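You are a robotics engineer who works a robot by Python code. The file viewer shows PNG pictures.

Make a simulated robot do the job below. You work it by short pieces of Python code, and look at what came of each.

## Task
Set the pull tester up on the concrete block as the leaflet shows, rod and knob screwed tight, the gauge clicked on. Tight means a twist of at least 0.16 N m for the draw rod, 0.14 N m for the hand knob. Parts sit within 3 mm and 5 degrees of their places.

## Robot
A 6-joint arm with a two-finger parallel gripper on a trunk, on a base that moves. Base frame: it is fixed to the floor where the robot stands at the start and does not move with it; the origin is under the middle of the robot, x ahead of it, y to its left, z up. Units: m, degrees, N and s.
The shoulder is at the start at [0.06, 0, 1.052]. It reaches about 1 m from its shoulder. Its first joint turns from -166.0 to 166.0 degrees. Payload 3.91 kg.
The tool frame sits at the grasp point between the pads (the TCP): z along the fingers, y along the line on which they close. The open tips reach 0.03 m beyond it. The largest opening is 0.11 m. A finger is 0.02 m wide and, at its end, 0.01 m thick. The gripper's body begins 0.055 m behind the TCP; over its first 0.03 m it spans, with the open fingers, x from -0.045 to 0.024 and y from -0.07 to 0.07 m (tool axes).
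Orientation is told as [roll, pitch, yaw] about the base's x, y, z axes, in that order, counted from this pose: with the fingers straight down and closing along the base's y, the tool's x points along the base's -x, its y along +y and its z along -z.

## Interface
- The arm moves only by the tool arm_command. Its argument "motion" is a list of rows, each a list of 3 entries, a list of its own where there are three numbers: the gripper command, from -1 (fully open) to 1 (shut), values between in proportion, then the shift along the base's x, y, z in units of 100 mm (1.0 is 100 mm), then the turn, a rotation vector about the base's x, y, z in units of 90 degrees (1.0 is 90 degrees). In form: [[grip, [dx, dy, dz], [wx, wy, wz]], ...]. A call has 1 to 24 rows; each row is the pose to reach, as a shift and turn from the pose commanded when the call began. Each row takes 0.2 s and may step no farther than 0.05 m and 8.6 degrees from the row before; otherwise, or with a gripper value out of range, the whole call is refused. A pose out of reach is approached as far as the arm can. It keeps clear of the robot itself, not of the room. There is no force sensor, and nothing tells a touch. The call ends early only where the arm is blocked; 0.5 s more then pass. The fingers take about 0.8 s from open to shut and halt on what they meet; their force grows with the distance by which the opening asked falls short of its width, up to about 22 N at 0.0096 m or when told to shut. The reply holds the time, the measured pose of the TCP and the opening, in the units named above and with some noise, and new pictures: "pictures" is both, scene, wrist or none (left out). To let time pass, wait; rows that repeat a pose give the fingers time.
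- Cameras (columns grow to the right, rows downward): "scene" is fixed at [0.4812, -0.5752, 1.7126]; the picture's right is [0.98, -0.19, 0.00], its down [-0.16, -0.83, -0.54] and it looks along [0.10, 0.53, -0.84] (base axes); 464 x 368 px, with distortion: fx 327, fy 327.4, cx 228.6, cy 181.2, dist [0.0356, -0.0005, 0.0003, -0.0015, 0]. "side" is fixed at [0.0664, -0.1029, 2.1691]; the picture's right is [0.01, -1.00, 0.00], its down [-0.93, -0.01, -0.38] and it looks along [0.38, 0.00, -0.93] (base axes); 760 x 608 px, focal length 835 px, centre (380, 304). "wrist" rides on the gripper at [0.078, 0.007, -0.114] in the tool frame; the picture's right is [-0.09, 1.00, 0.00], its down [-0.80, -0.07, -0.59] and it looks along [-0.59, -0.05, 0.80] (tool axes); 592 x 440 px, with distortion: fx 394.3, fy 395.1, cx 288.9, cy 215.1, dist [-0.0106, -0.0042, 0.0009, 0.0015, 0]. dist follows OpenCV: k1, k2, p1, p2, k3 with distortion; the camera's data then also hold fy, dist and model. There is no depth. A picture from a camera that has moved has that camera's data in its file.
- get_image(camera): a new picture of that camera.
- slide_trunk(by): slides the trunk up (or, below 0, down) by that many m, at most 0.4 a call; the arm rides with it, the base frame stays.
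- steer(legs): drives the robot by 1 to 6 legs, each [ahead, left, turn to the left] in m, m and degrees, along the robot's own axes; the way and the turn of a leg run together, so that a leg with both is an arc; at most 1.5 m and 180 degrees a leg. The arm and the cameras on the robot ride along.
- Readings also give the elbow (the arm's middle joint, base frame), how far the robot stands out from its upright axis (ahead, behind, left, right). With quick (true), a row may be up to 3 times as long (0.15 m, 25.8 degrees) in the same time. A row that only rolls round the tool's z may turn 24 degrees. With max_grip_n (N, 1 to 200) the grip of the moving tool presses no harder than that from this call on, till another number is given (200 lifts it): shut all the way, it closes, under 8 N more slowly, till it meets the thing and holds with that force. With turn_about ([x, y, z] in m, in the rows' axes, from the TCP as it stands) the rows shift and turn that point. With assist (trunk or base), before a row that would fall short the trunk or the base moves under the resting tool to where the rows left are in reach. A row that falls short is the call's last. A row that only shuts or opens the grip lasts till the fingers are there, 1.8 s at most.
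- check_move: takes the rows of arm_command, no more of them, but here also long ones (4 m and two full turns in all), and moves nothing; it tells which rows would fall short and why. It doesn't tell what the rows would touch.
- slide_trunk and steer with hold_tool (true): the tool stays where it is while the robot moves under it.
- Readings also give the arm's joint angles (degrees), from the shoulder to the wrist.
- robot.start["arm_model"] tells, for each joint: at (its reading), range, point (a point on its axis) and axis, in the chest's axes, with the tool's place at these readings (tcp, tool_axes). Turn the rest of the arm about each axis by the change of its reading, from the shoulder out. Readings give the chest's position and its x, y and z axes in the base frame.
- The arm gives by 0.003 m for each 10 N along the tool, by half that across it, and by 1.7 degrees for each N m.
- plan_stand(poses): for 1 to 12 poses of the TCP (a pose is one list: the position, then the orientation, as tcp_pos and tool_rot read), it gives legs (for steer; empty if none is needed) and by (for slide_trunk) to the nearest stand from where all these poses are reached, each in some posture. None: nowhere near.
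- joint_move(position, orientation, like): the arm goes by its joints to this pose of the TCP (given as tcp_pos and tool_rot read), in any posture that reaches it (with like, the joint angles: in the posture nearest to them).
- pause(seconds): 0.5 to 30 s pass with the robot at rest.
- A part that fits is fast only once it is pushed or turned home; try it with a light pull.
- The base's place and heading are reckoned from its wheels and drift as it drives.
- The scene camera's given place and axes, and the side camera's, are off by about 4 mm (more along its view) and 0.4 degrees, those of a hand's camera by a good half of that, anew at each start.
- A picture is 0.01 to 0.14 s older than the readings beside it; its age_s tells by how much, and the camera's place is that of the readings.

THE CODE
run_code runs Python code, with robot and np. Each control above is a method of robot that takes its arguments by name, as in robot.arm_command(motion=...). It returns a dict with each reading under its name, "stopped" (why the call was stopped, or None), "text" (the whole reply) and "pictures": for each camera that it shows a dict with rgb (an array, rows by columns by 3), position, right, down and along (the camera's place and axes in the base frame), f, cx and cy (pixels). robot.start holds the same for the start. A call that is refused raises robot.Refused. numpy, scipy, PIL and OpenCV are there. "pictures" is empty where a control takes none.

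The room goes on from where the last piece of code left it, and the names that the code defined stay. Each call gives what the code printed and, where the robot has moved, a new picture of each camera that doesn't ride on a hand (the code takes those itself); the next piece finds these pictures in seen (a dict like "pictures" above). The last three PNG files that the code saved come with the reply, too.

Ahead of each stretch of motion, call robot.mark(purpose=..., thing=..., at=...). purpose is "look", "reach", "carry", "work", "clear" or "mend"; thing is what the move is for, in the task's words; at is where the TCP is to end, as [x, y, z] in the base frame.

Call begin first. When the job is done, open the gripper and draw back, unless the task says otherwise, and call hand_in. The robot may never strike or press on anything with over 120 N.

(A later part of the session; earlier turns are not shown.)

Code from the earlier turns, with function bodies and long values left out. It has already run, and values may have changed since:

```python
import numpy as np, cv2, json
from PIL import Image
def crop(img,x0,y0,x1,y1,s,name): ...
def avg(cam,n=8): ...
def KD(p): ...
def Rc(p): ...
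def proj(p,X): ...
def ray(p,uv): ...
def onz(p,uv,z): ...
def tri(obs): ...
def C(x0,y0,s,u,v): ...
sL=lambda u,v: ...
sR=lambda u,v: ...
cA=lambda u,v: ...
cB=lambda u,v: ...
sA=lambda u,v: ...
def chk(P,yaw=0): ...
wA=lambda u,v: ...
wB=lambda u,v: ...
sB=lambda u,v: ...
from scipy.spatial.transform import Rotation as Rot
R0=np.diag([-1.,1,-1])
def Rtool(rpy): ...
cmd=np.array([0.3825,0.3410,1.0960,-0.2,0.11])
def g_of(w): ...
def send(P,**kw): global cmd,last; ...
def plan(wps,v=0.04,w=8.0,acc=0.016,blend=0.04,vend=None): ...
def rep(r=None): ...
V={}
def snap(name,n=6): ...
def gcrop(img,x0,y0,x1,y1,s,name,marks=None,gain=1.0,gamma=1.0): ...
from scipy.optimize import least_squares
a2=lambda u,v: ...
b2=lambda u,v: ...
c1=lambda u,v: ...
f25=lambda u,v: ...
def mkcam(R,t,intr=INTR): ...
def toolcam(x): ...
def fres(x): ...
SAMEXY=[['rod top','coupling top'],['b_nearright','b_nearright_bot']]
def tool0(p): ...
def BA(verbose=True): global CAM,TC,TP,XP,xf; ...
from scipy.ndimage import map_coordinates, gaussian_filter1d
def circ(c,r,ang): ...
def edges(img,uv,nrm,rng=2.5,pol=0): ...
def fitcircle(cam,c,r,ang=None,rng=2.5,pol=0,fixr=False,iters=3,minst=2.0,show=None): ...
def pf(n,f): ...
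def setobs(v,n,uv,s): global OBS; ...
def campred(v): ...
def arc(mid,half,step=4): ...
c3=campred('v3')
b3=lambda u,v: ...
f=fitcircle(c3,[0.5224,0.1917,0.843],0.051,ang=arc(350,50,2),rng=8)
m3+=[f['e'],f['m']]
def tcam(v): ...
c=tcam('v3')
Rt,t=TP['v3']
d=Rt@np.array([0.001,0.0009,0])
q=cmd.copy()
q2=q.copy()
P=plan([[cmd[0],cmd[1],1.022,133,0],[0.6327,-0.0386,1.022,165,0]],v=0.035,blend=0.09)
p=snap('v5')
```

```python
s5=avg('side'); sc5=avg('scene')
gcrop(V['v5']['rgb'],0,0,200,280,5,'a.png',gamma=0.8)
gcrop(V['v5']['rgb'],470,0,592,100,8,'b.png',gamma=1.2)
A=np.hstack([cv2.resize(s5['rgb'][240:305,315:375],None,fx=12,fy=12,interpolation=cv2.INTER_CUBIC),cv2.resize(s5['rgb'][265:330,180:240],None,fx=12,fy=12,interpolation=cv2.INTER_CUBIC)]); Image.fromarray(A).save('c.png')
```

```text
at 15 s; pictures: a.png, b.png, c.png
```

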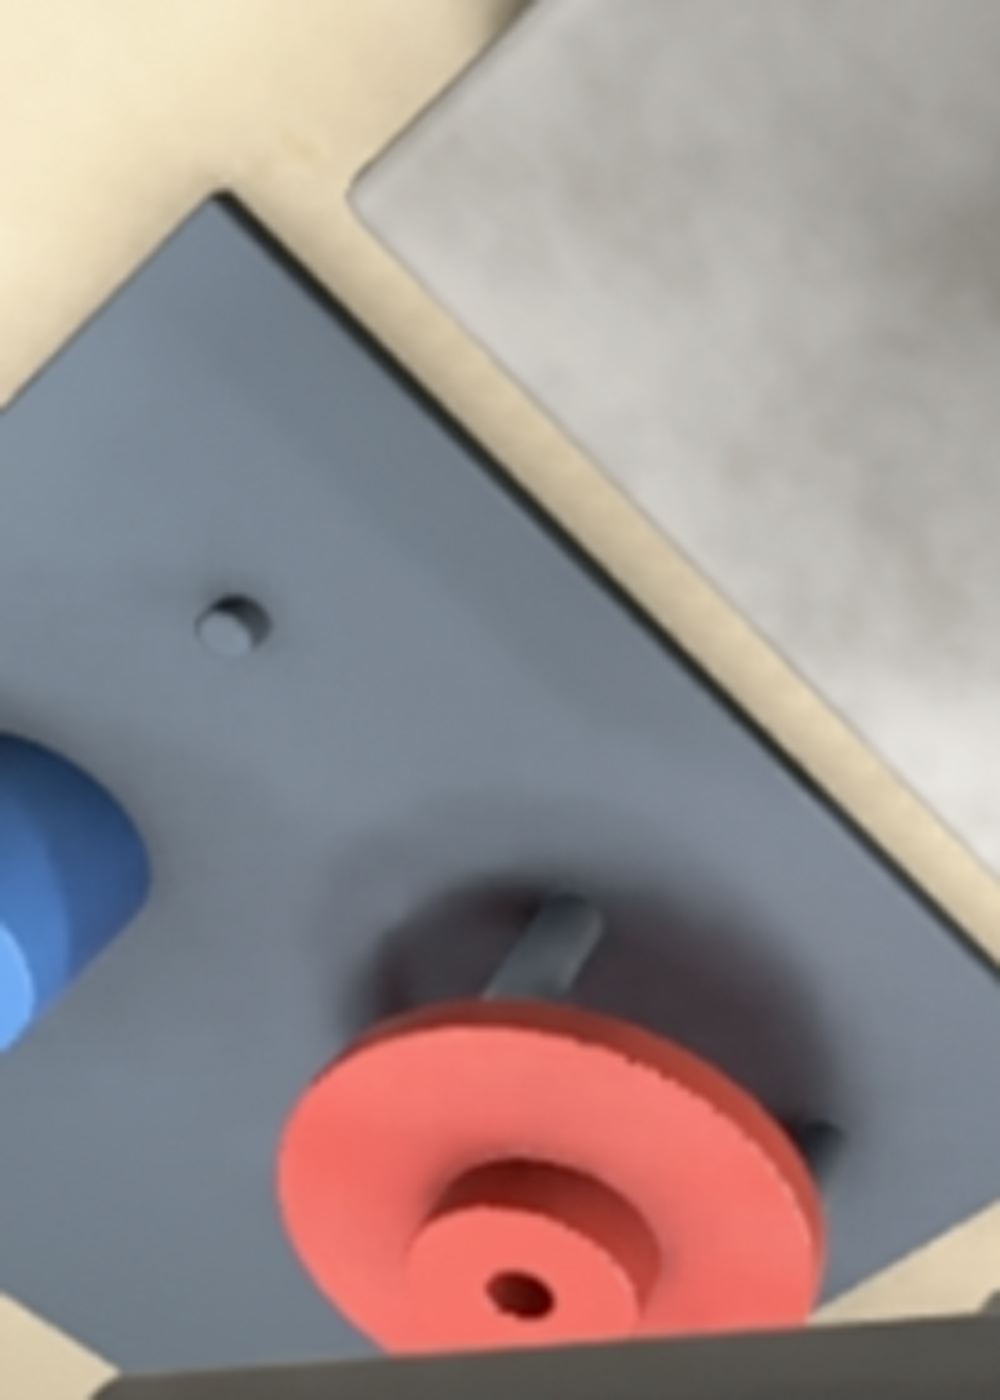

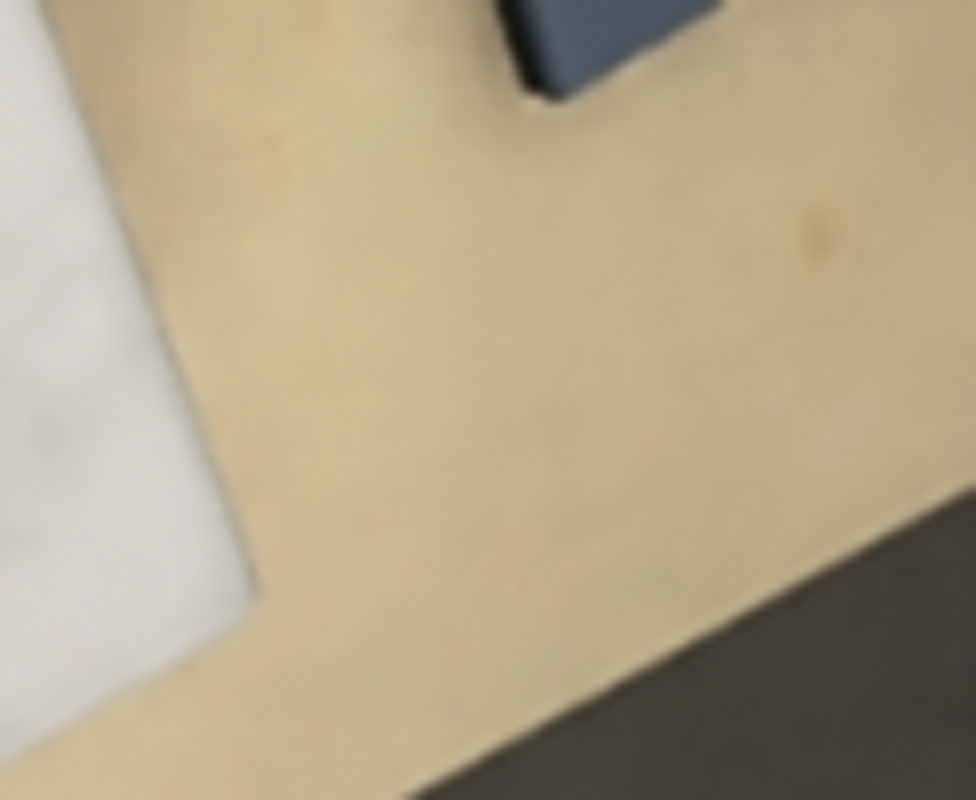

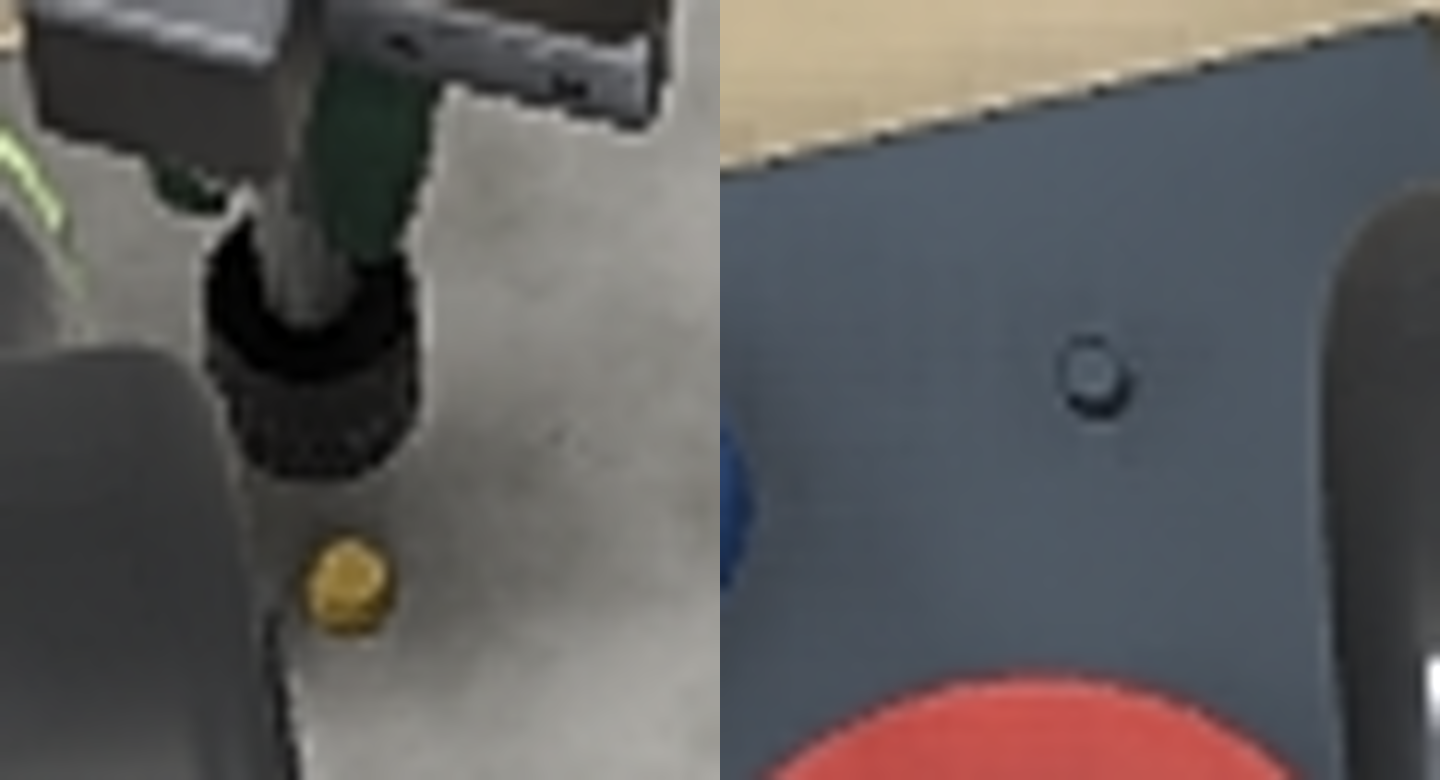

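```python
a5=lambda u,v:C(0,0,5,u,v); b5=lambda u,v:C(470,0,8,u,v); z5=lambda u,v:C(230,10,8,u,v)
setobs('v5','matL_farright',a5(214,194),0.4); setobs('v5','b_farleft',a5(347,194),0.9); setobs('v5','b_nearright',b5(261,607),0.9)
setobs('v5','matR_nearleft',b5(558,103),0.4); setobs('v5','bridge top',a5(520,1295),0.3); setobs('v5','peg top',a5(224,633),0.3)
setobs('side','peg top',C(180,265,12,1091-720,369),0.3); setobs('side','stud',C(315,240,12,351,570),0.3)
setobs('v5','stud',z5(490,432),0.6)
setobs('v3','bridge top',(505.75,243.54),0.5)
setobs('v1','coupling top',c1(684,741),1.2)
SAMEXY[0]=['rod top','coupling top','peg top']
c=tcam('v5')
f=fitcircle(c,[0,0,0.072],0.014,ang=arc(0,80),rng=3,pol=1); pf('coup top in tool',f); m=[f['e'],f['m']]
setobs('v5','coup5',f['uv'],0.4); setobs('side','coup5',C(315,240,12,310,282),0.4)
BA()
Rt,t=TP['v5']
for n in ['stud','coup5']: print(n,np.round(Rt.T@(XP[n]-t)*1000,2))
gcrop(V['v5']['rgb'],230,10,350,160,8,'b.png',m,gamma=0.8)
```

```text
coup top in tool c [-0.00167 -0.00036  0.072  ] r 0.01466 uv [287.83 119.12] med 0.28 33
cost 39.35227117905321 n 233
mount [-0.86  0.16 -0.84] [-0.17 -0.07  0.3 ] [-0.33  0.84  0.01]
side [ 2.1 -2.  -0.6] [-0.18  0.13  0.08] 
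scene [-0.5  4.  -0.4] [-0.47  0.17  0.14] 
v1 [-0.   0.1  0.3] [ 0.01 -0.04  0.05] ('tool-cmd', array([ 0.4, -0.1, -0.2]), 'tool-read', array([ 0.4, -0.2, -0.3]))
v2 [-0.3  0.2 -0.3] [ 0.   -0.01 -0.12] ('tool-cmd', array([-1.5, -3.4, -0.5]), 'tool-read', array([-1.1,  0.6, -0.3]))
v3 [ 0.6 -0.1  0. ] [-0.05  0.03 -0.03] ('tool-cmd', array([-2.2, -2. ,  0.2]), 'tool-read', array([ 0. , -0.2, -0. ]))
v5 [-0.3 -0.3 -0.1] [ 0.02 -0.03  0.08] ('tool-cmd', array([-1.4,  0.4, -0.3]), 'tool-read', array([-0.9,  0.3, -0. ]))
b_farleft [0.6966 0.0996 0.8464]
b_farright [ 0.7568 -0.1304  0.8464]
b_nearleft [0.5054 0.049  0.8464]
b_nearright [ 0.5666 -0.1805  0.8465]
b_nearright_bot [ 0.5665 -0.1806  0.7817]
brass [ 0.6569 -0.3337  0.8044]
bridge top [0.5223 0.1914 0.8572]
cell top [0.6186 0.2742 0.8309]
coup5 [ 0.6323 -0.0385  0.9559]
coupling top [0.6406 0.1994 0.8203]
gauge [ 0.7697 -0.3664  0.8235]
knob [ 0.7364 -0.289   0.8119]
matL_farleft [0.6383 0.4051 0.7853]
matL_farright [0.7035 0.1549 0.7852]
matL_nearleft [0.4078 0.3439 0.7852]
matL_nearright [0.4738 0.0941 0.7853]
matR_farleft [ 0.772  -0.185   0.7852]
matR_farright [ 0.8309 -0.4066  0.7853]
matR_nearleft [ 0.5799 -0.236   0.7852]
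matR_nearright [ 0.6386 -0.4571  0.7853]
nipple [0.611  0.3379 0.8206]
peg top [0.6407 0.1996 0.7949]
rod top [0.6407 0.1996 0.9252]
stud [ 0.6312 -0.0405  0.8609]
w1 [ 0.6388 -0.2659  0.7991]
w2 [ 0.6749 -0.4016  0.7991]
res scene b_nearleft [-0.15 -0.74]
stud [  0.57   2.05 160.78]
coup5 [ 1.030e+00 -6.000e-02  6.574e+01]
at 15 s; pictures: b.png
```

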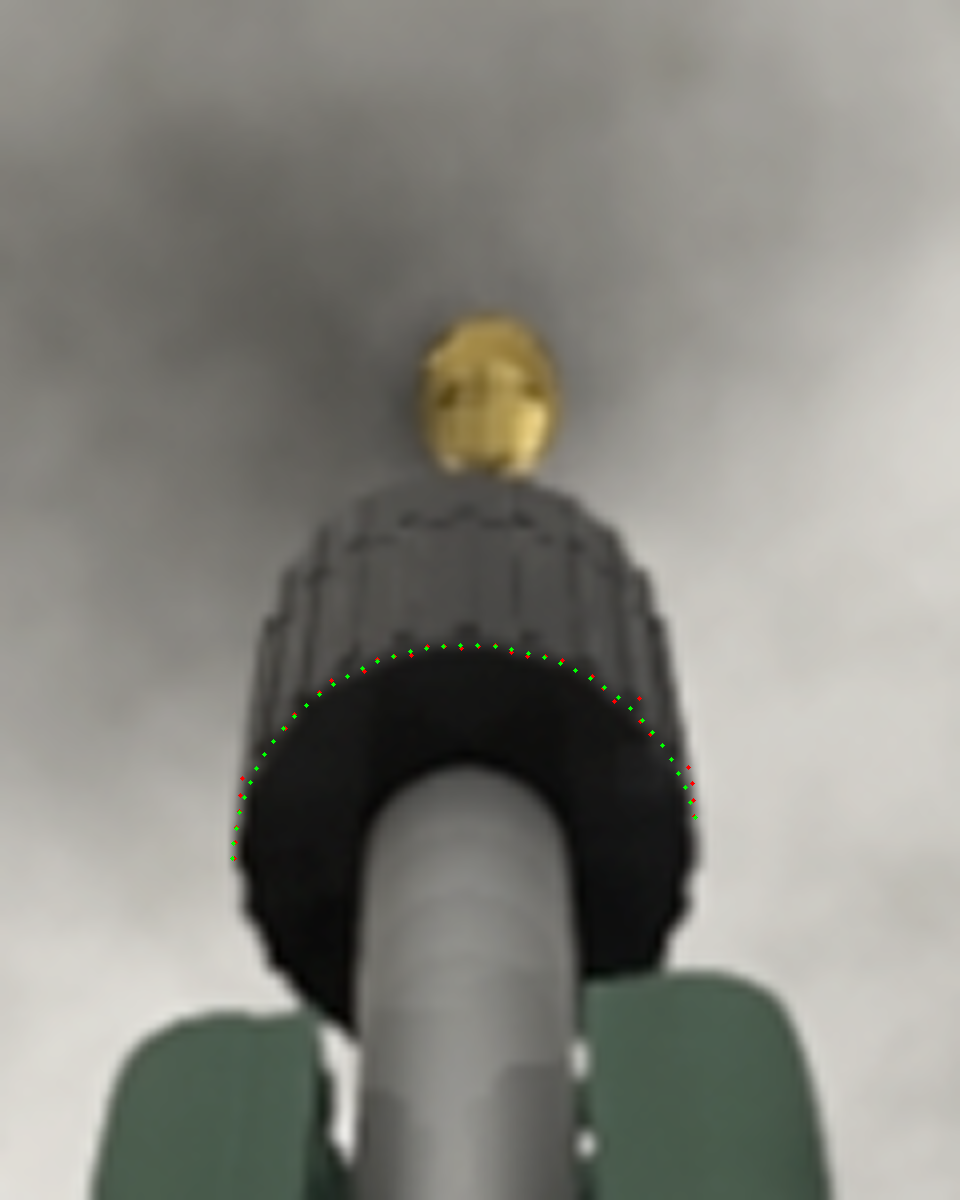

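```python
c=tcam('v5')
print('coup top front',onz(c,z5(466,646),0.0693)*1000,'shank front',onz(c,z5(466,763),0.0693)*1000,'bottom front',onz(c,z5(470,478),0.1043)*1000)
print('stud base front',onz(c,z5(490,314),0.1753)*1000,'sides',onz(c,z5(419,400),0.170)*1000,onz(c,z5(561,395),0.170)*1000)
print('coupling sides',onz(c,z5(238,870),0.072)*1000,onz(c,z5(699,850),0.072)*1000)
print('shank sides',onz(c,z5(358,950),0.054)*1000,onz(c,z5(580,950),0.054)*1000)
gcrop(V['v5']['rgb'],275,40,307,80,24,'b.png',[proj(CAM['v5'],circ([*XP['stud'][:2],0.8464],0.006,np.arange(0,360,10))),proj(CAM['v5'],circ(XP['stud'],0.004,np.arange(0,360,10)))],gamma=1)
gcrop(s5['rgb'],328,255,360,300,24,'c.png',[proj(CAM['side'],circ([*XP['stud'][:2],0.8464],0.006,np.arange(0,360,10))),proj(CAM['side'],circ(XP['stud'],0.004,np.arange(0,360,10))),proj(CAM['side'],circ(t+Rt@[0,0,0.1043],0.014,np.arange(0,360,10))),proj(CAM['side'],circ(t+Rt@[0,0,0.0693],0.014,np.arange(0,360,10)))],gamma=0.7)
```

```text
coup top front [13.81646956  1.09566623 69.3       ] shank front [ 6.72048779  0.43645544 69.3       ] bottom front [ 13.25412302   1.28147895 104.3       ]
stud base front [  6.39097651   2.40575561 175.3       ] sides [  1.15111818  -4.29787001 170.        ] [  0.41659287   8.06171633 170.        ]
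coupling sides [  0.14674855 -14.48912366  72.        ] [-1.2258141  14.25808744 72.        ]
shank sides [ 2.12287576 -6.20106257 54.        ] [ 0.9363518   6.48040325 54.        ]
at 15 s; pictures: b.png, c.png
```

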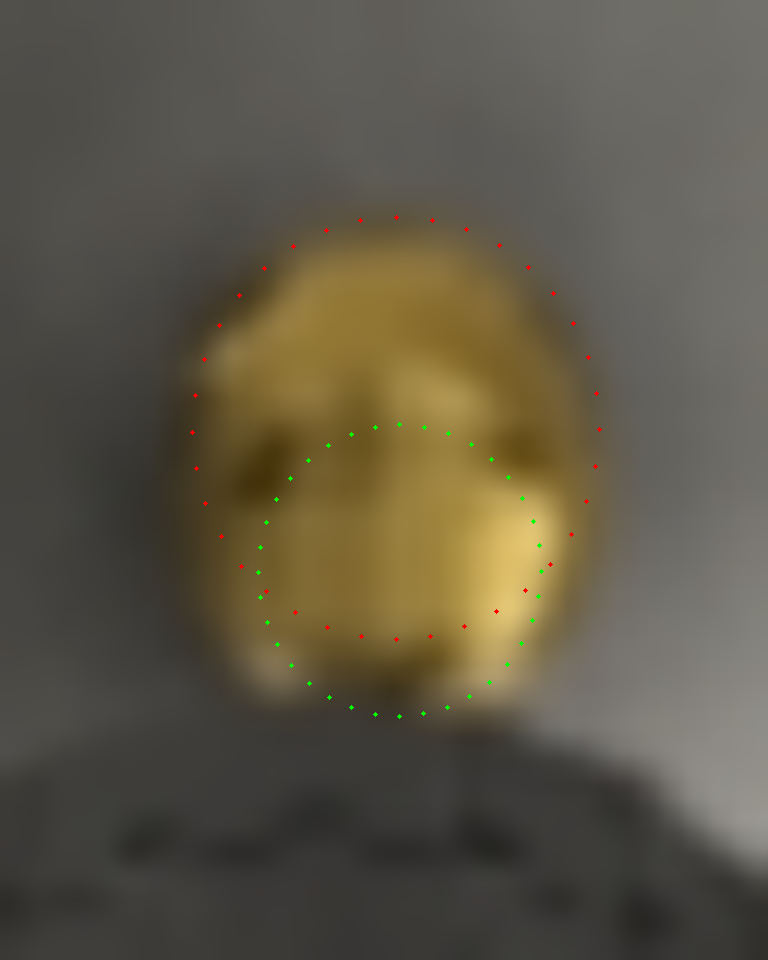

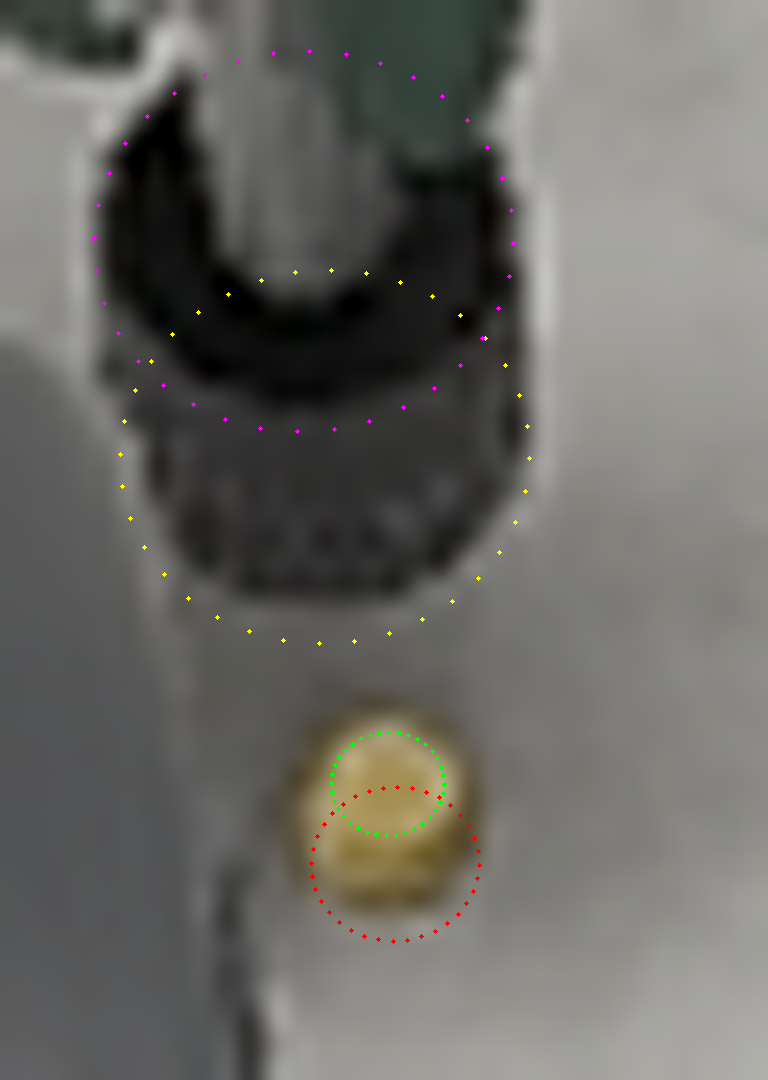

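```python
robot.mark(purpose='carry',thing='draw rod',at=[0.6312,-0.0405,0.968])
P=plan([[0.6323,-0.0404,0.985,165,0],[0.6323,-0.0404,0.9685,165,0]],v=0.02,acc=0.01,vend=0.005); print(len(P))
send(P); rep()
p=snap('v6'); gcrop(p['rgb'],0,0,592,300,2.5,'a.png',gamma=0.8)
s6=avg('side'); gcrop(s6['rgb'],320,255,370,305,16,'c.png',gamma=0.7)
```

```text
5
t 16.2 tcp [0.633, -0.0412, 0.9706] rot [0.0, -0.1, 164.9] w 0.012 err mm [ 0.7 -0.8  2.1] dyaw -0.10 q [-8.9, 35.4, 0.0, 91.6, 0.0, 53.1, -156.1] chest [0.1011, -0.0496, 1.0515]
v6 cam in tool [ 0.0774  0.007  -0.1128] [-0.5915 -0.0505  0.8047] [-0.0877  0.9961 -0.002 ]
at 16 s; pictures: scene, side, a.png, c.png
```

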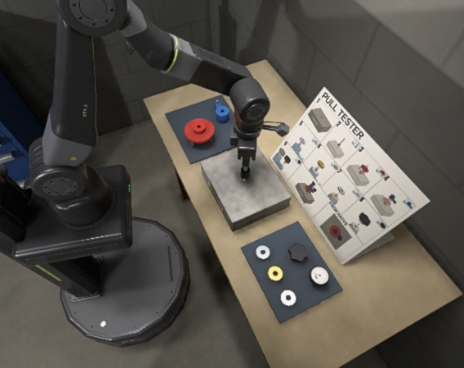

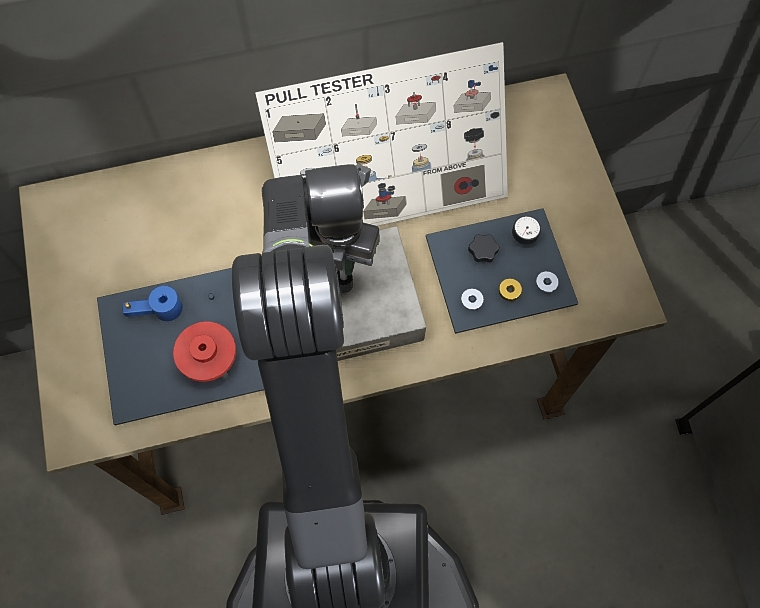

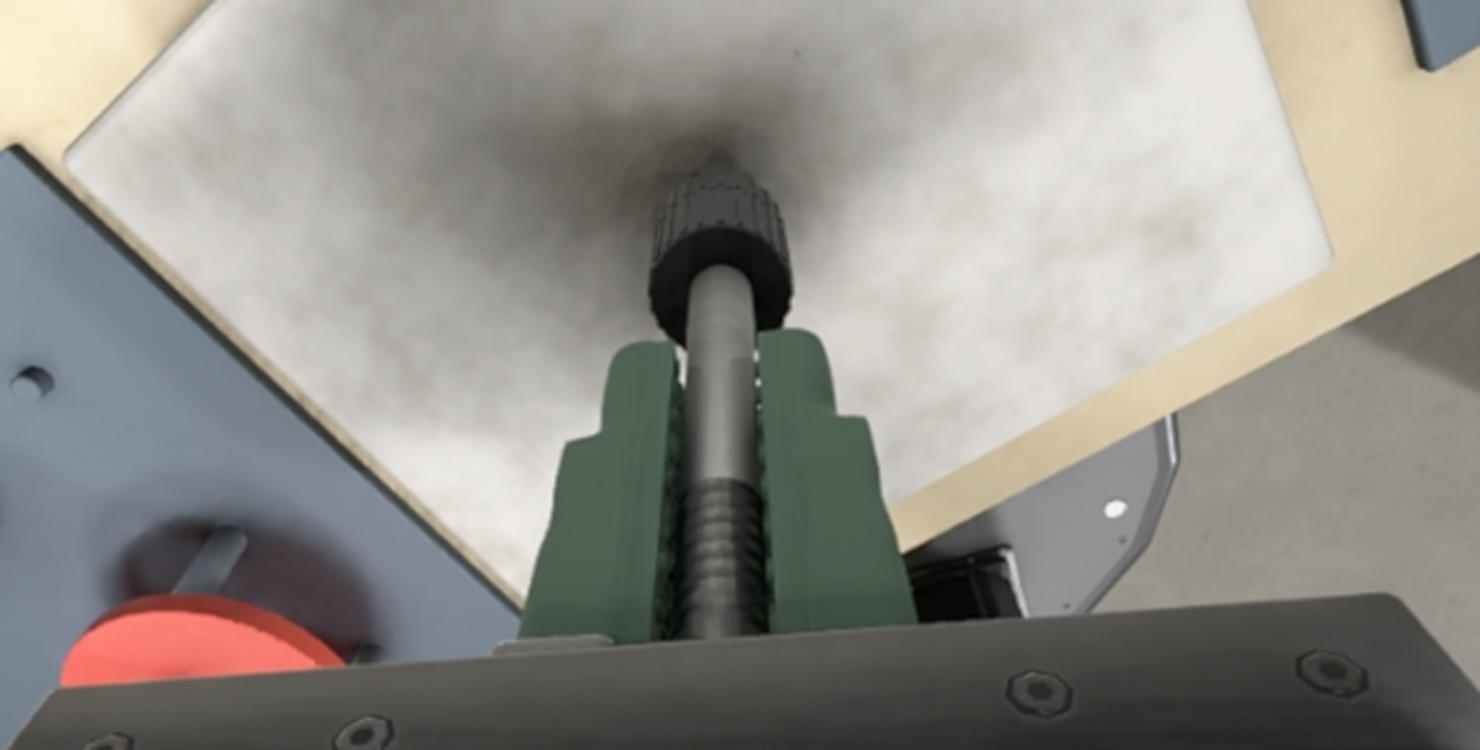

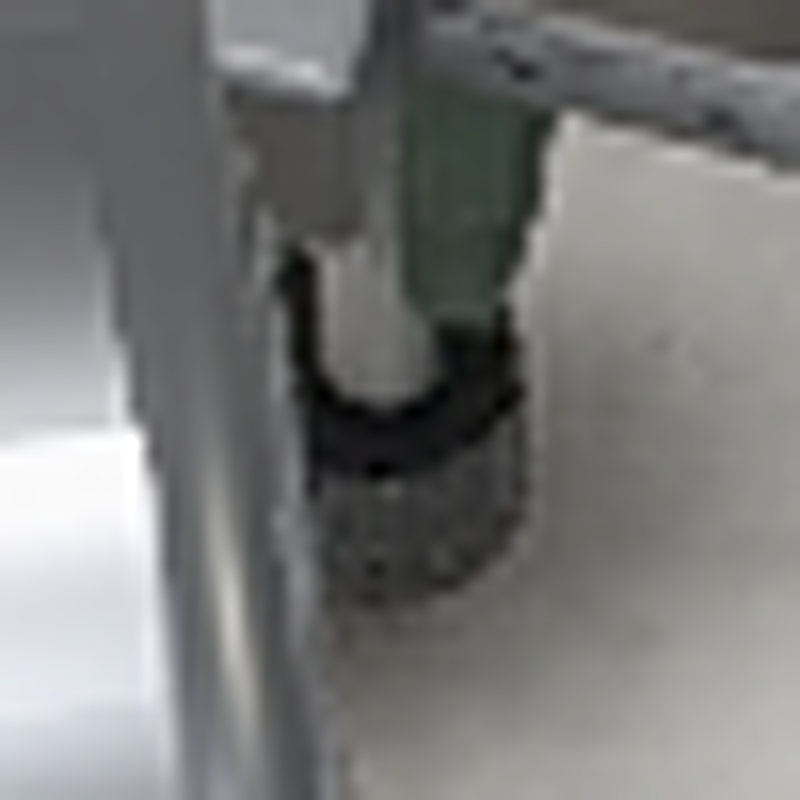

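```python
from scipy.ndimage import gaussian_filter
from matplotlib.path import Path as MPath
```

```text
Traceback (most recent call last):
  File "code22", line 3, in <module>
    from matplotlib.path import Path as MPath
ModuleNotFoundError: No module named 'matplotlib'
at 16 s; pictures: none, as the robot has not moved
```

```python
from scipy.ndimage import gaussian_filter
def inpoly(P,poly,margin=0):
    poly=np.array(poly)[:,:2]; c=poly.mean(0); d=np.full(len(P),1e9)
    for a,b in zip(poly,np.roll(poly,-1,0)):
        n=np.array([-(b-a)[1],(b-a)[0]]); n/=np.linalg.norm(n); n*=np.sign((c-a)@n); d=np.minimum(d,(P[:,:2]-a)@n)
    return d
def camof(Rt,t,rgb=None):
    c=mkcam(Rc(TC)@Rt.T,t+Rt@TC['position']); c['rgb']=rgb; return c
def fproj(c,X):
    Xc=(X-c['position'])@Rc(c).T; x=Xc[:,0]/Xc[:,2]; y=Xc[:,1]/Xc[:,2]; k1,k2,p1,p2,_=c['dist']; r2=x*x+y*y; d=1+k1*r2+k2*r2*r2
    return np.c_[c['f']*(x*d+2*p1*x*y+p2*(r2+2*x*x))+c['cx'],c['fy']*(y*d+p1*(r2+2*y*y)+2*p2*x*y)+c['cy']]
def handmask(w,half=0):
    m=np.ones((440,592),np.uint8)
    cv2.fillPoly(m,[np.int32([[0,268],[560,230],[592,262],[592,440],[0,440]])],0)
    for s in (-1,1):
        B=np.array([[x,s*(w/2+y),z] for x in (-0.015,0.015) for y,z in ((-0.003,0.033),(0.014,0.033),(0.022,0.005),(0.03,-0.05),(-0.003,-0.05))])
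        cv2.fillConvexPoly(m,cv2.convexHull(np.int32(fproj(TC,B))),0)
    if half: m[:,int(290-half):int(290+half)]=0
    return cv2.erode(m,np.ones((9,9),np.uint8))>0
def bp(img,s1=1.0,s2=4):
    g=np.log(img.astype(float)+20); return gaussian_filter(g,(s1,s1,0))-gaussian_filter(g,(s2,s2,0))
def register(ref,new,half=45,excl=(),init=None,show=None):
    Rt,t=TP[ref]; cr=camof(Rt,t); m=handmask(V[ref]['w'],half); m[:5]=0; m[:,:5]=0; m[:,-5:]=0
    vv,uu=np.nonzero(m); uv=np.c_[uu,vv].astype(float)
    zb=XP['b_farleft'][2]; zm=XP['matL_farleft'][2]
    BL=[XP[k] for k in ['b_farleft','b_farright','b_nearright','b_nearleft']]
    Xb=onz(cr,uv,zb); db=inpoly(Xb,BL); Xm=onz(cr,uv,zm)
    dl=inpoly(Xm,[XP['matL_'+k] for k in ['farleft','farright','nearright','nearleft']]); dr=inpoly(Xm,[XP['matR_'+k] for k in ['farleft','farright','nearright','nearleft']])
    onb=(db>-0.002)&((db>0.003)|((dl<-0.008)&(dr<-0.008)))
    onm=((np.abs(dl)<0.004)|(np.abs(dr)<0.004))&(db<-0.006)&(inpoly(Xm,BL)<-0.006)
    X=np.r_[Xb[onb],Xm[onm]]; U=np.r_[uv[onb],uv[onm]]
    Rt2,t2=tool0(V[new]) if init is None else init; m2=handmask(V[new]['w'],half); x=np.zeros(6)
    for s1 in (2.0,1.0):
        A=bp(V[ref]['rgb'],s1,s1*3); B=bp(V[new]['rgb'],s1,s1*3)
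        def pose(x): return Rot.from_rotvec(x[3:]).as_matrix()@Rt2,t2+x[:3]
        q=fproj(camof(*pose(x)),X); ok=(q[:,0]>6)&(q[:,0]<585)&(q[:,1]>6)&(q[:,1]<400)
        ok[ok]=m2[q[ok,1].round().astype(int),q[ok,0].round().astype(int)]
        a=A[U[ok,1].astype(int),U[ok,0].astype(int)]
        def rs(x):
            q=fproj(camof(*pose(x)),X[ok]); b=np.stack([map_coordinates(B[...,c],[q[:,1],q[:,0]],order=1,mode='nearest') for c in range(3)],1)
            return np.r_[((a-b)/0.01).ravel()*0.3,x[:3]/0.002,x[3:]/np.radians(0.15)]
        s=least_squares(rs,x+1e-6,x_scale=1e-3,diff_step=None,loss='cauchy',f_scale=1.0,max_nfev=30); x=s.x
    TP[new]=pose(x); CAM[new]=camof(*TP[new],V[new]['rgb'])
    print(new,'reg d',np.round(x[:3]*1000,2),np.round(np.degrees(x[3:]),2),'pose',np.round(TP[new][1],4),np.round(Rot.from_matrix(TP[new][0]@R0).as_euler('xyz',degrees=True),2),'tool-cmd',np.round((TP[new][1]-V[new]['cmd'][:3])*1000,1),'n',ok.sum(),'med',np.round(np.median(np.abs(s.fun)),3))
    return TP[new]
Rt,t=register('v5','v6'); print('stud in tool',np.round(Rt.T@(XP['stud']-t)*1000,2))
print(np.round(Rot.from_matrix(TP['v5'][0]@R0).as_euler('xyz',degrees=True),2),TP['v5'][1])
```

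```text
v6 reg d [-0.64  0.07 -0.67] [-0.06  0.11  0.28] pose [ 0.6322 -0.0412  0.9692] [ 1.9000e-01 -1.2000e-01  1.6514e+02] tool-cmd [-0.1 -0.8  0.7] n 36019 med 0.066
stud in tool [ -0.9   -0.82 108.36]
[ 8.0000e-02 -3.0000e-02  1.6506e+02] [ 0.63130194 -0.03819664  1.02166444]
at 16 s; pictures: none, as the robot has not moved
```

```python
robot.mark(purpose='carry',thing='draw rod',at=[0.6312,-0.0405,0.960])
x,y=0.6314,-0.0393
send([[x,y,0.9665,165,0],[x,y,0.9640,165,0],[x,y,0.9615,165,0],[x,y,0.9600,165,0]]); rep()
p=snap('v7'); Rt,t=register('v5','v7'); print('stud in tool',np.round(Rt.T@(XP['stud']-t)*1000,2))
def diffim(a,b,box=(230,40,350,260),s=5,name='a.png'):
    x0,y0,x1,y1=box
    A=np.hstack([cv2.resize(np.uint8(255*(V[k]['rgb'][y0:y1,x0:x1]/255.)**0.7),None,fx=s,fy=s,interpolation=cv2.INTER_CUBIC) for k in (a,b)]); Image.fromarray(A).save(name)
diffim('v6','v7')
```

```text
t 17.4 tcp [0.6311, -0.0397, 0.9607] rot [0.0, 0.0, 164.9] w 0.0119 err mm [-0.3 -0.4  0.7] dyaw -0.10 q [-9.1, 36.3, 0.0, 92.1, 0.0, 51.7, -155.9] chest [0.1007, -0.0497, 1.0515]
v7 cam in tool [ 0.0774  0.0067 -0.1142] [-0.5934 -0.0509  0.8033] [-8.550e-02  9.964e-01 -1.000e-04]
v7 reg d [ 0.63  0.12 -0.58] [-0.21  0.15  0.27] pose [ 0.6315 -0.0395  0.9602] [ 2.8000e-01 -9.0000e-02  1.6519e+02] tool-cmd [ 0.1 -0.2  0.2] n 35771 med 0.077
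stud in tool [ 0.17  0.6  99.34]
at 17 s; pictures: scene, side, a.png
```

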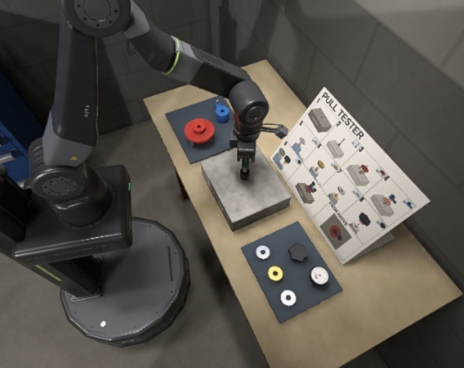

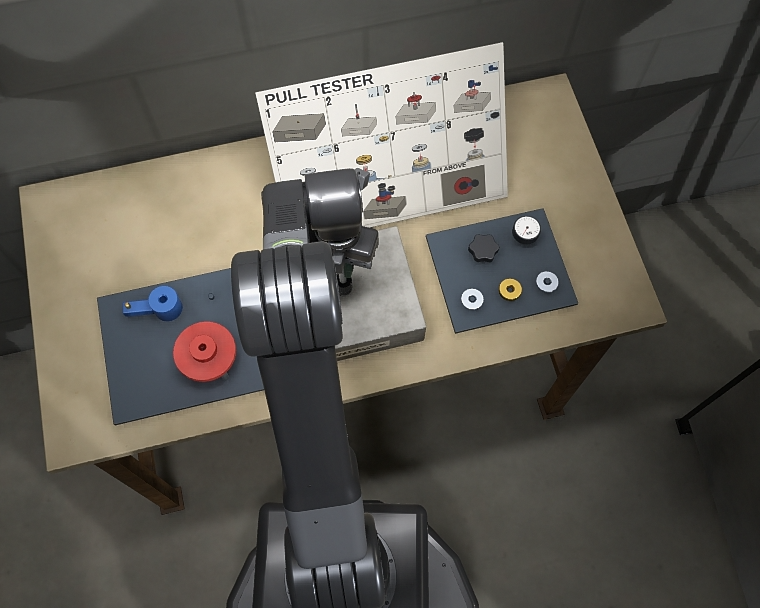

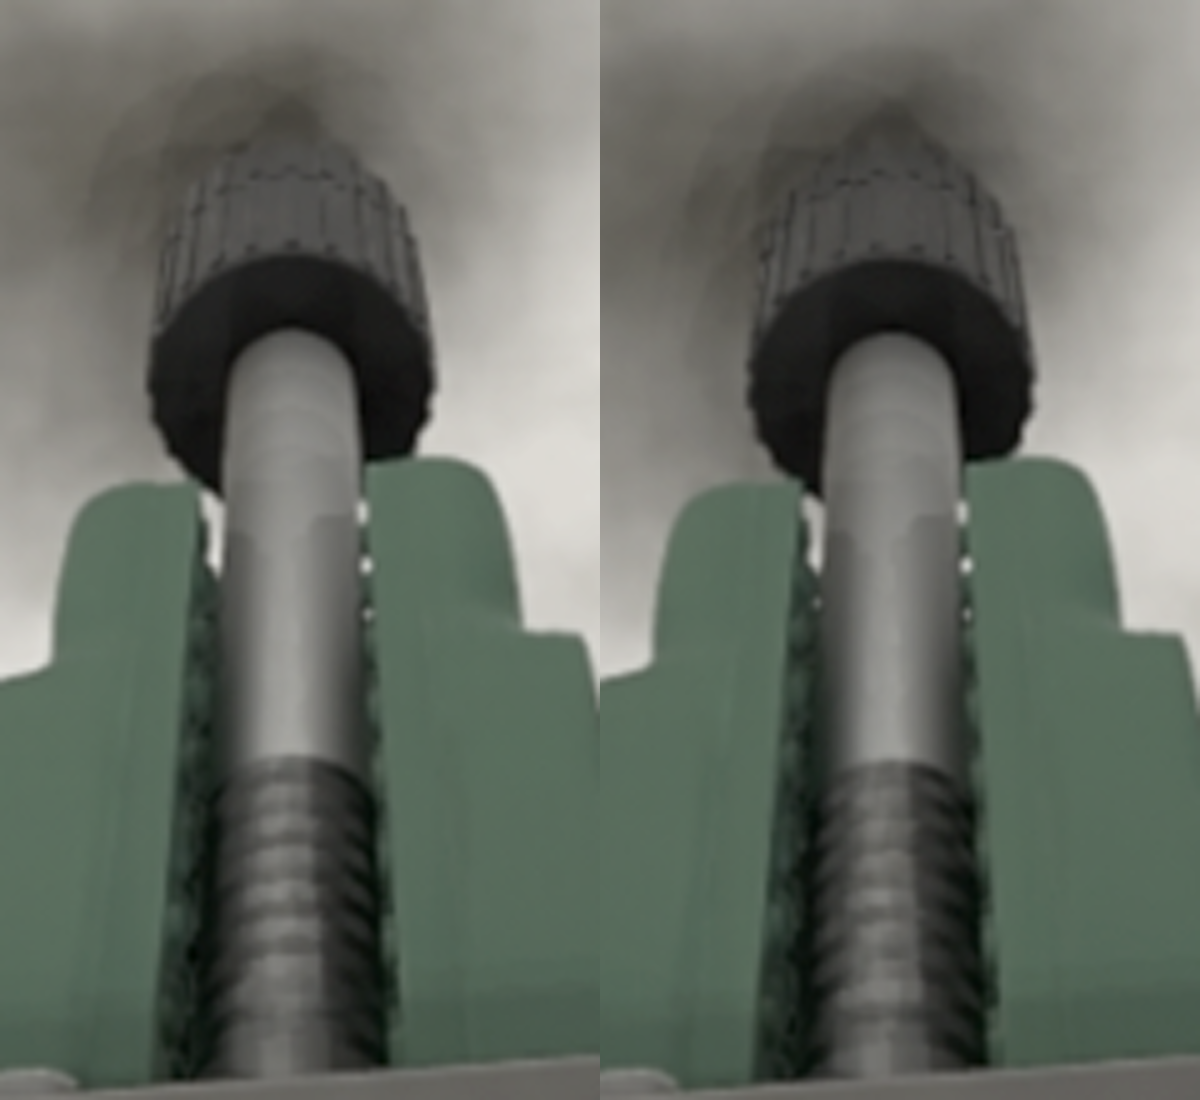

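```python
robot.mark(purpose='work',thing='draw rod',at=[0.6312,-0.0405,0.957])
x,y=0.6313,-0.0397
send([[x,y,0.9585,165,0],[x,y,0.9570,165,0]]); rep()
p=snap('v8'); Rt,t=register('v5','v8'); print('stud in tool',np.round(Rt.T@(XP['stud']-t)*1000,2))
def shift(a,b,box):
    x0,y0,x1,y1=box; A=bp(V[a]['rgb'],0.8,4).mean(2); B=bp(V[b]['rgb'],0.8,4).mean(2); yy,xx=np.mgrid[y0:y1,x0:x1]
    best=min(((np.mean((B[yy+j,xx+i]-A[yy,xx])**2),i,j) for i in range(-5,6) for j in range(-8,9)))
    s=least_squares(lambda d:(map_coordinates(B,[yy+d[1],xx+d[0]],order=1)-A[yy,xx]).ravel(),[best[1]+.01,best[2]+.01]); return np.round(s.x,2)
for k in ['v6','v7','v8']: print(k,shift('v5',k,(275,100,303,115)),shift('v5',k,(280,185,298,197)))
diffim('v7','v8')
```

```text
t 18.0 tcp [0.6311, -0.0397, 0.9607] rot [-0.1, 0.0, 164.9] w 0.0119 err mm [-0.2  0.   3.7] dyaw -0.10 q [-9.1, 36.3, 0.0, 92.1, 0.0, 51.6, -156.0] chest [0.1006, -0.0495, 1.0516]
v8 cam in tool [ 0.0773  0.0066 -0.1142] [-0.5932 -0.0501  0.8035] [-8.550e-02  9.964e-01 -9.000e-04]
v8 reg d [ 0.64  0.02 -0.62] [-0.23  0.17  0.27] pose [ 0.6314 -0.0396  0.9602] [ 2.3000e-01 -1.0000e-01  1.6519e+02] tool-cmd [0.1 0.1 3.2] n 35769 med 0.075
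stud in tool [ 0.16  0.58 99.29]
v6 [0.11 0.04] [ 0.34 -0.09]
v7 [0.07 0.8 ] [0.1  0.45]
v8 [0.14 0.82] [0.05 0.47]
at 18 s; pictures: scene, side, a.png
```

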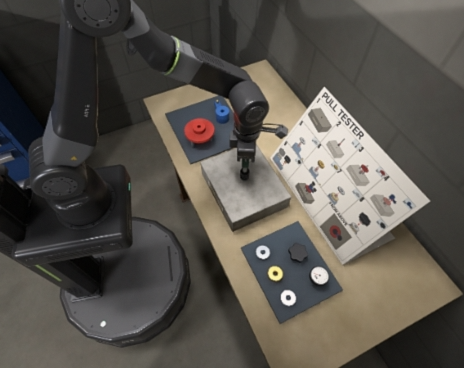

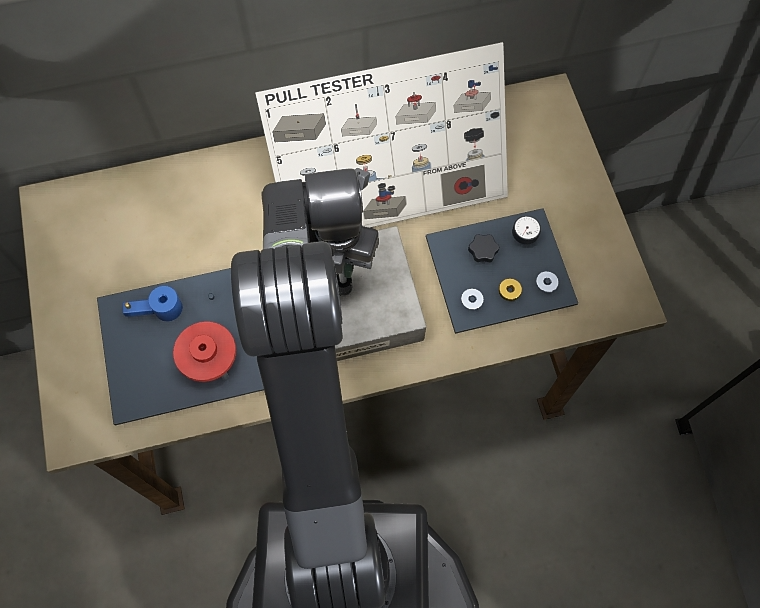

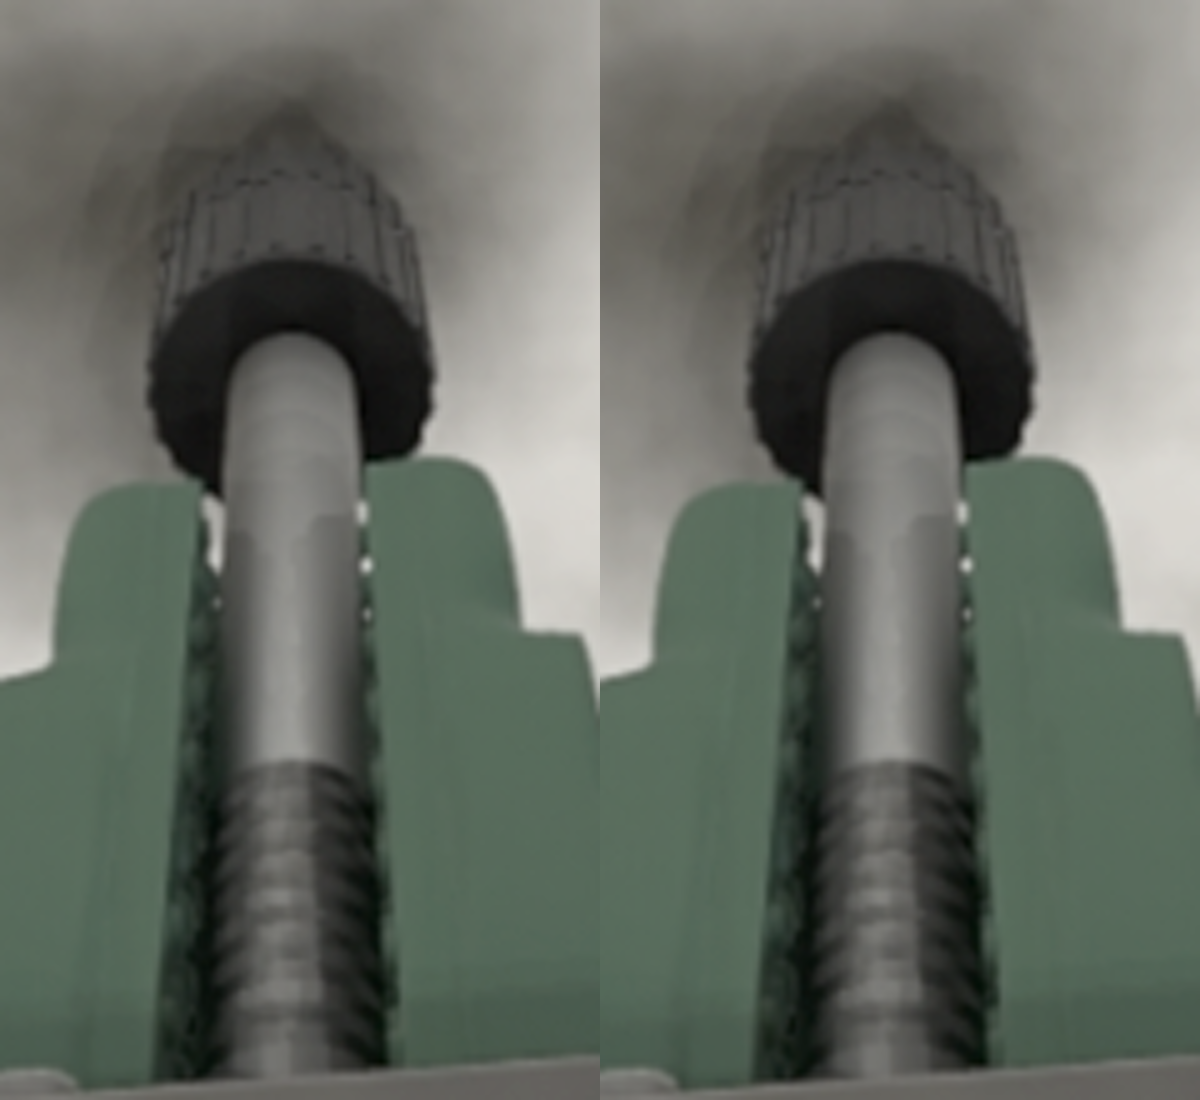

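```python
robot.mark(purpose='work',thing='draw rod',at=[0.6312,-0.0405,0.956])
def turn(y1,z1=None,step=18.,xy=None,w=None):
    n=int(np.ceil(abs(y1-cmd[3])/step)); q=cmd.copy(); q[3]=y1
    if z1 is not None: q[2]=z1
    if xy is not None: q[:2]=xy
    P=np.linspace(cmd,q,n+1)[1:]
    if w is not None: P[:,4]=w
    return send(P)
turn(45,0.957); rep()
p=snap('v9'); diffim('v8','v9')
for k in ['v9']: print(k,shift('v5',k,(275,100,303,115)),shift('v5',k,(280,185,298,197)))
```

```text
t 19.8 tcp [0.6312, -0.0392, 0.9613] rot [-0.1, 0.0, 45.2] w 0.0119 err mm [-0.1  0.5  4.3] dyaw 0.20 q [-9.1, 36.4, 0.0, 92.0, 0.0, 51.6, -36.3] chest [0.1007, -0.0495, 1.0515]
v9 cam in tool [ 0.078   0.0052 -0.1137] [-0.592  -0.048   0.8046] [-0.0848  0.9964 -0.0028]
v9 [-0.    4.01] [1.39 0.59]
at 20 s; pictures: scene, side, a.png
```

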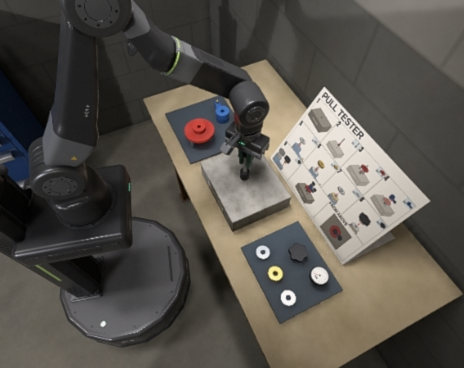

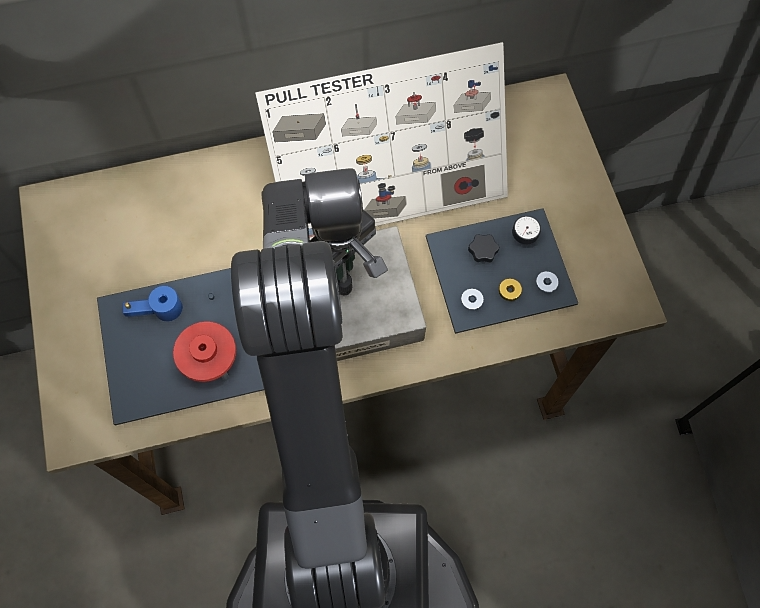

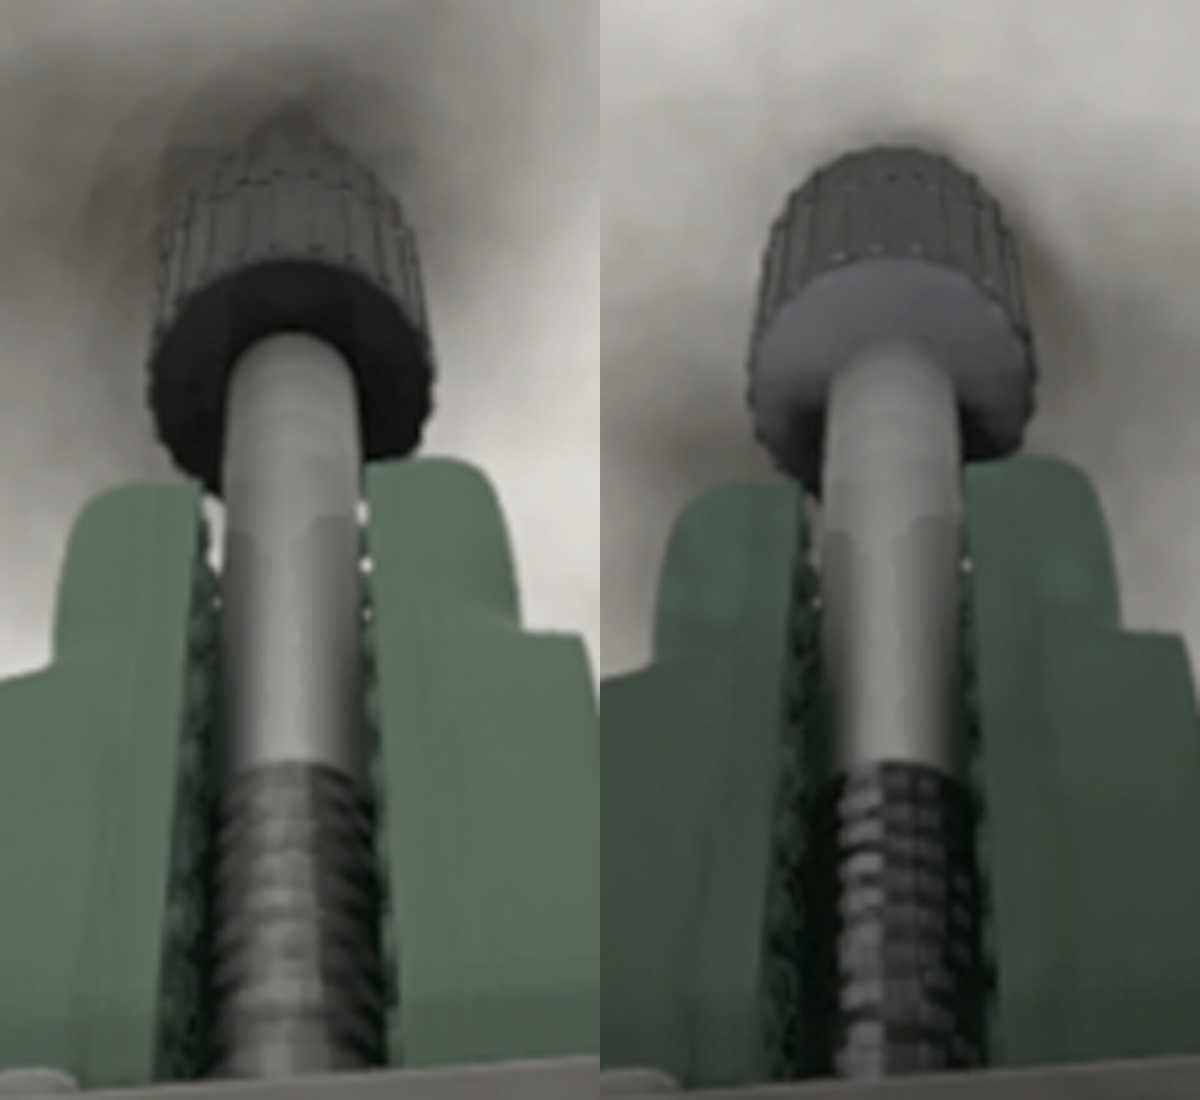

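```python
Rt,t=register('v5','v9'); print('stud in tool',np.round(Rt.T@(XP['stud']-t)*1000,2))
turn(-60,0.957); rep()
p=snap('v10'); Rt,t=register('v5','v10'); print('stud in tool',np.round(Rt.T@(XP['stud']-t)*1000,2))
diffim('v9','v10'); gcrop(V['v9']['rgb'],0,0,592,300,2.5,'b.png',gamma=0.8); gcrop(V['v10']['rgb'],0,0,592,300,2.5,'c.png',gamma=0.8)
```

```text
v9 reg d [-7.68  5.52  9.59] [-2.59 -1.27 -0.32] pose [ 0.6239 -0.0342  0.9707] [-2.7   0.99 44.9 ] tool-cmd [-7.4  5.5 13.7] n 6563 med 0.165
stud in tool [ -2.62  -4.45 110.07]
t 21.5 tcp [0.6329, -0.041, 0.9588] rot [0.0, 0.0, -59.8] w 0.0119 err mm [ 1.6 -1.3  1.8] dyaw 0.20 q [-9.1, 36.4, 0.0, 92.0, 0.0, 51.5, 68.8] chest [0.1007, -0.0498, 1.0515]
v10 cam in tool [ 0.0788  0.006  -0.115 ] [-0.5925 -0.0526  0.8039] [-8.830e-02  9.961e-01  1.000e-04]
v10 reg d [-3.22  2.11 -0.87] [-0.6  -1.05  0.31] pose [ 0.629  -0.0387  0.9584] [  0.64  -1.02 -59.55] tool-cmd [-2.3  1.   1.4] n 12358 med 0.07
stud in tool [-0.88 -0.13 97.54]
at 21 s; pictures: scene, side, a.png, b.png, c.png
```

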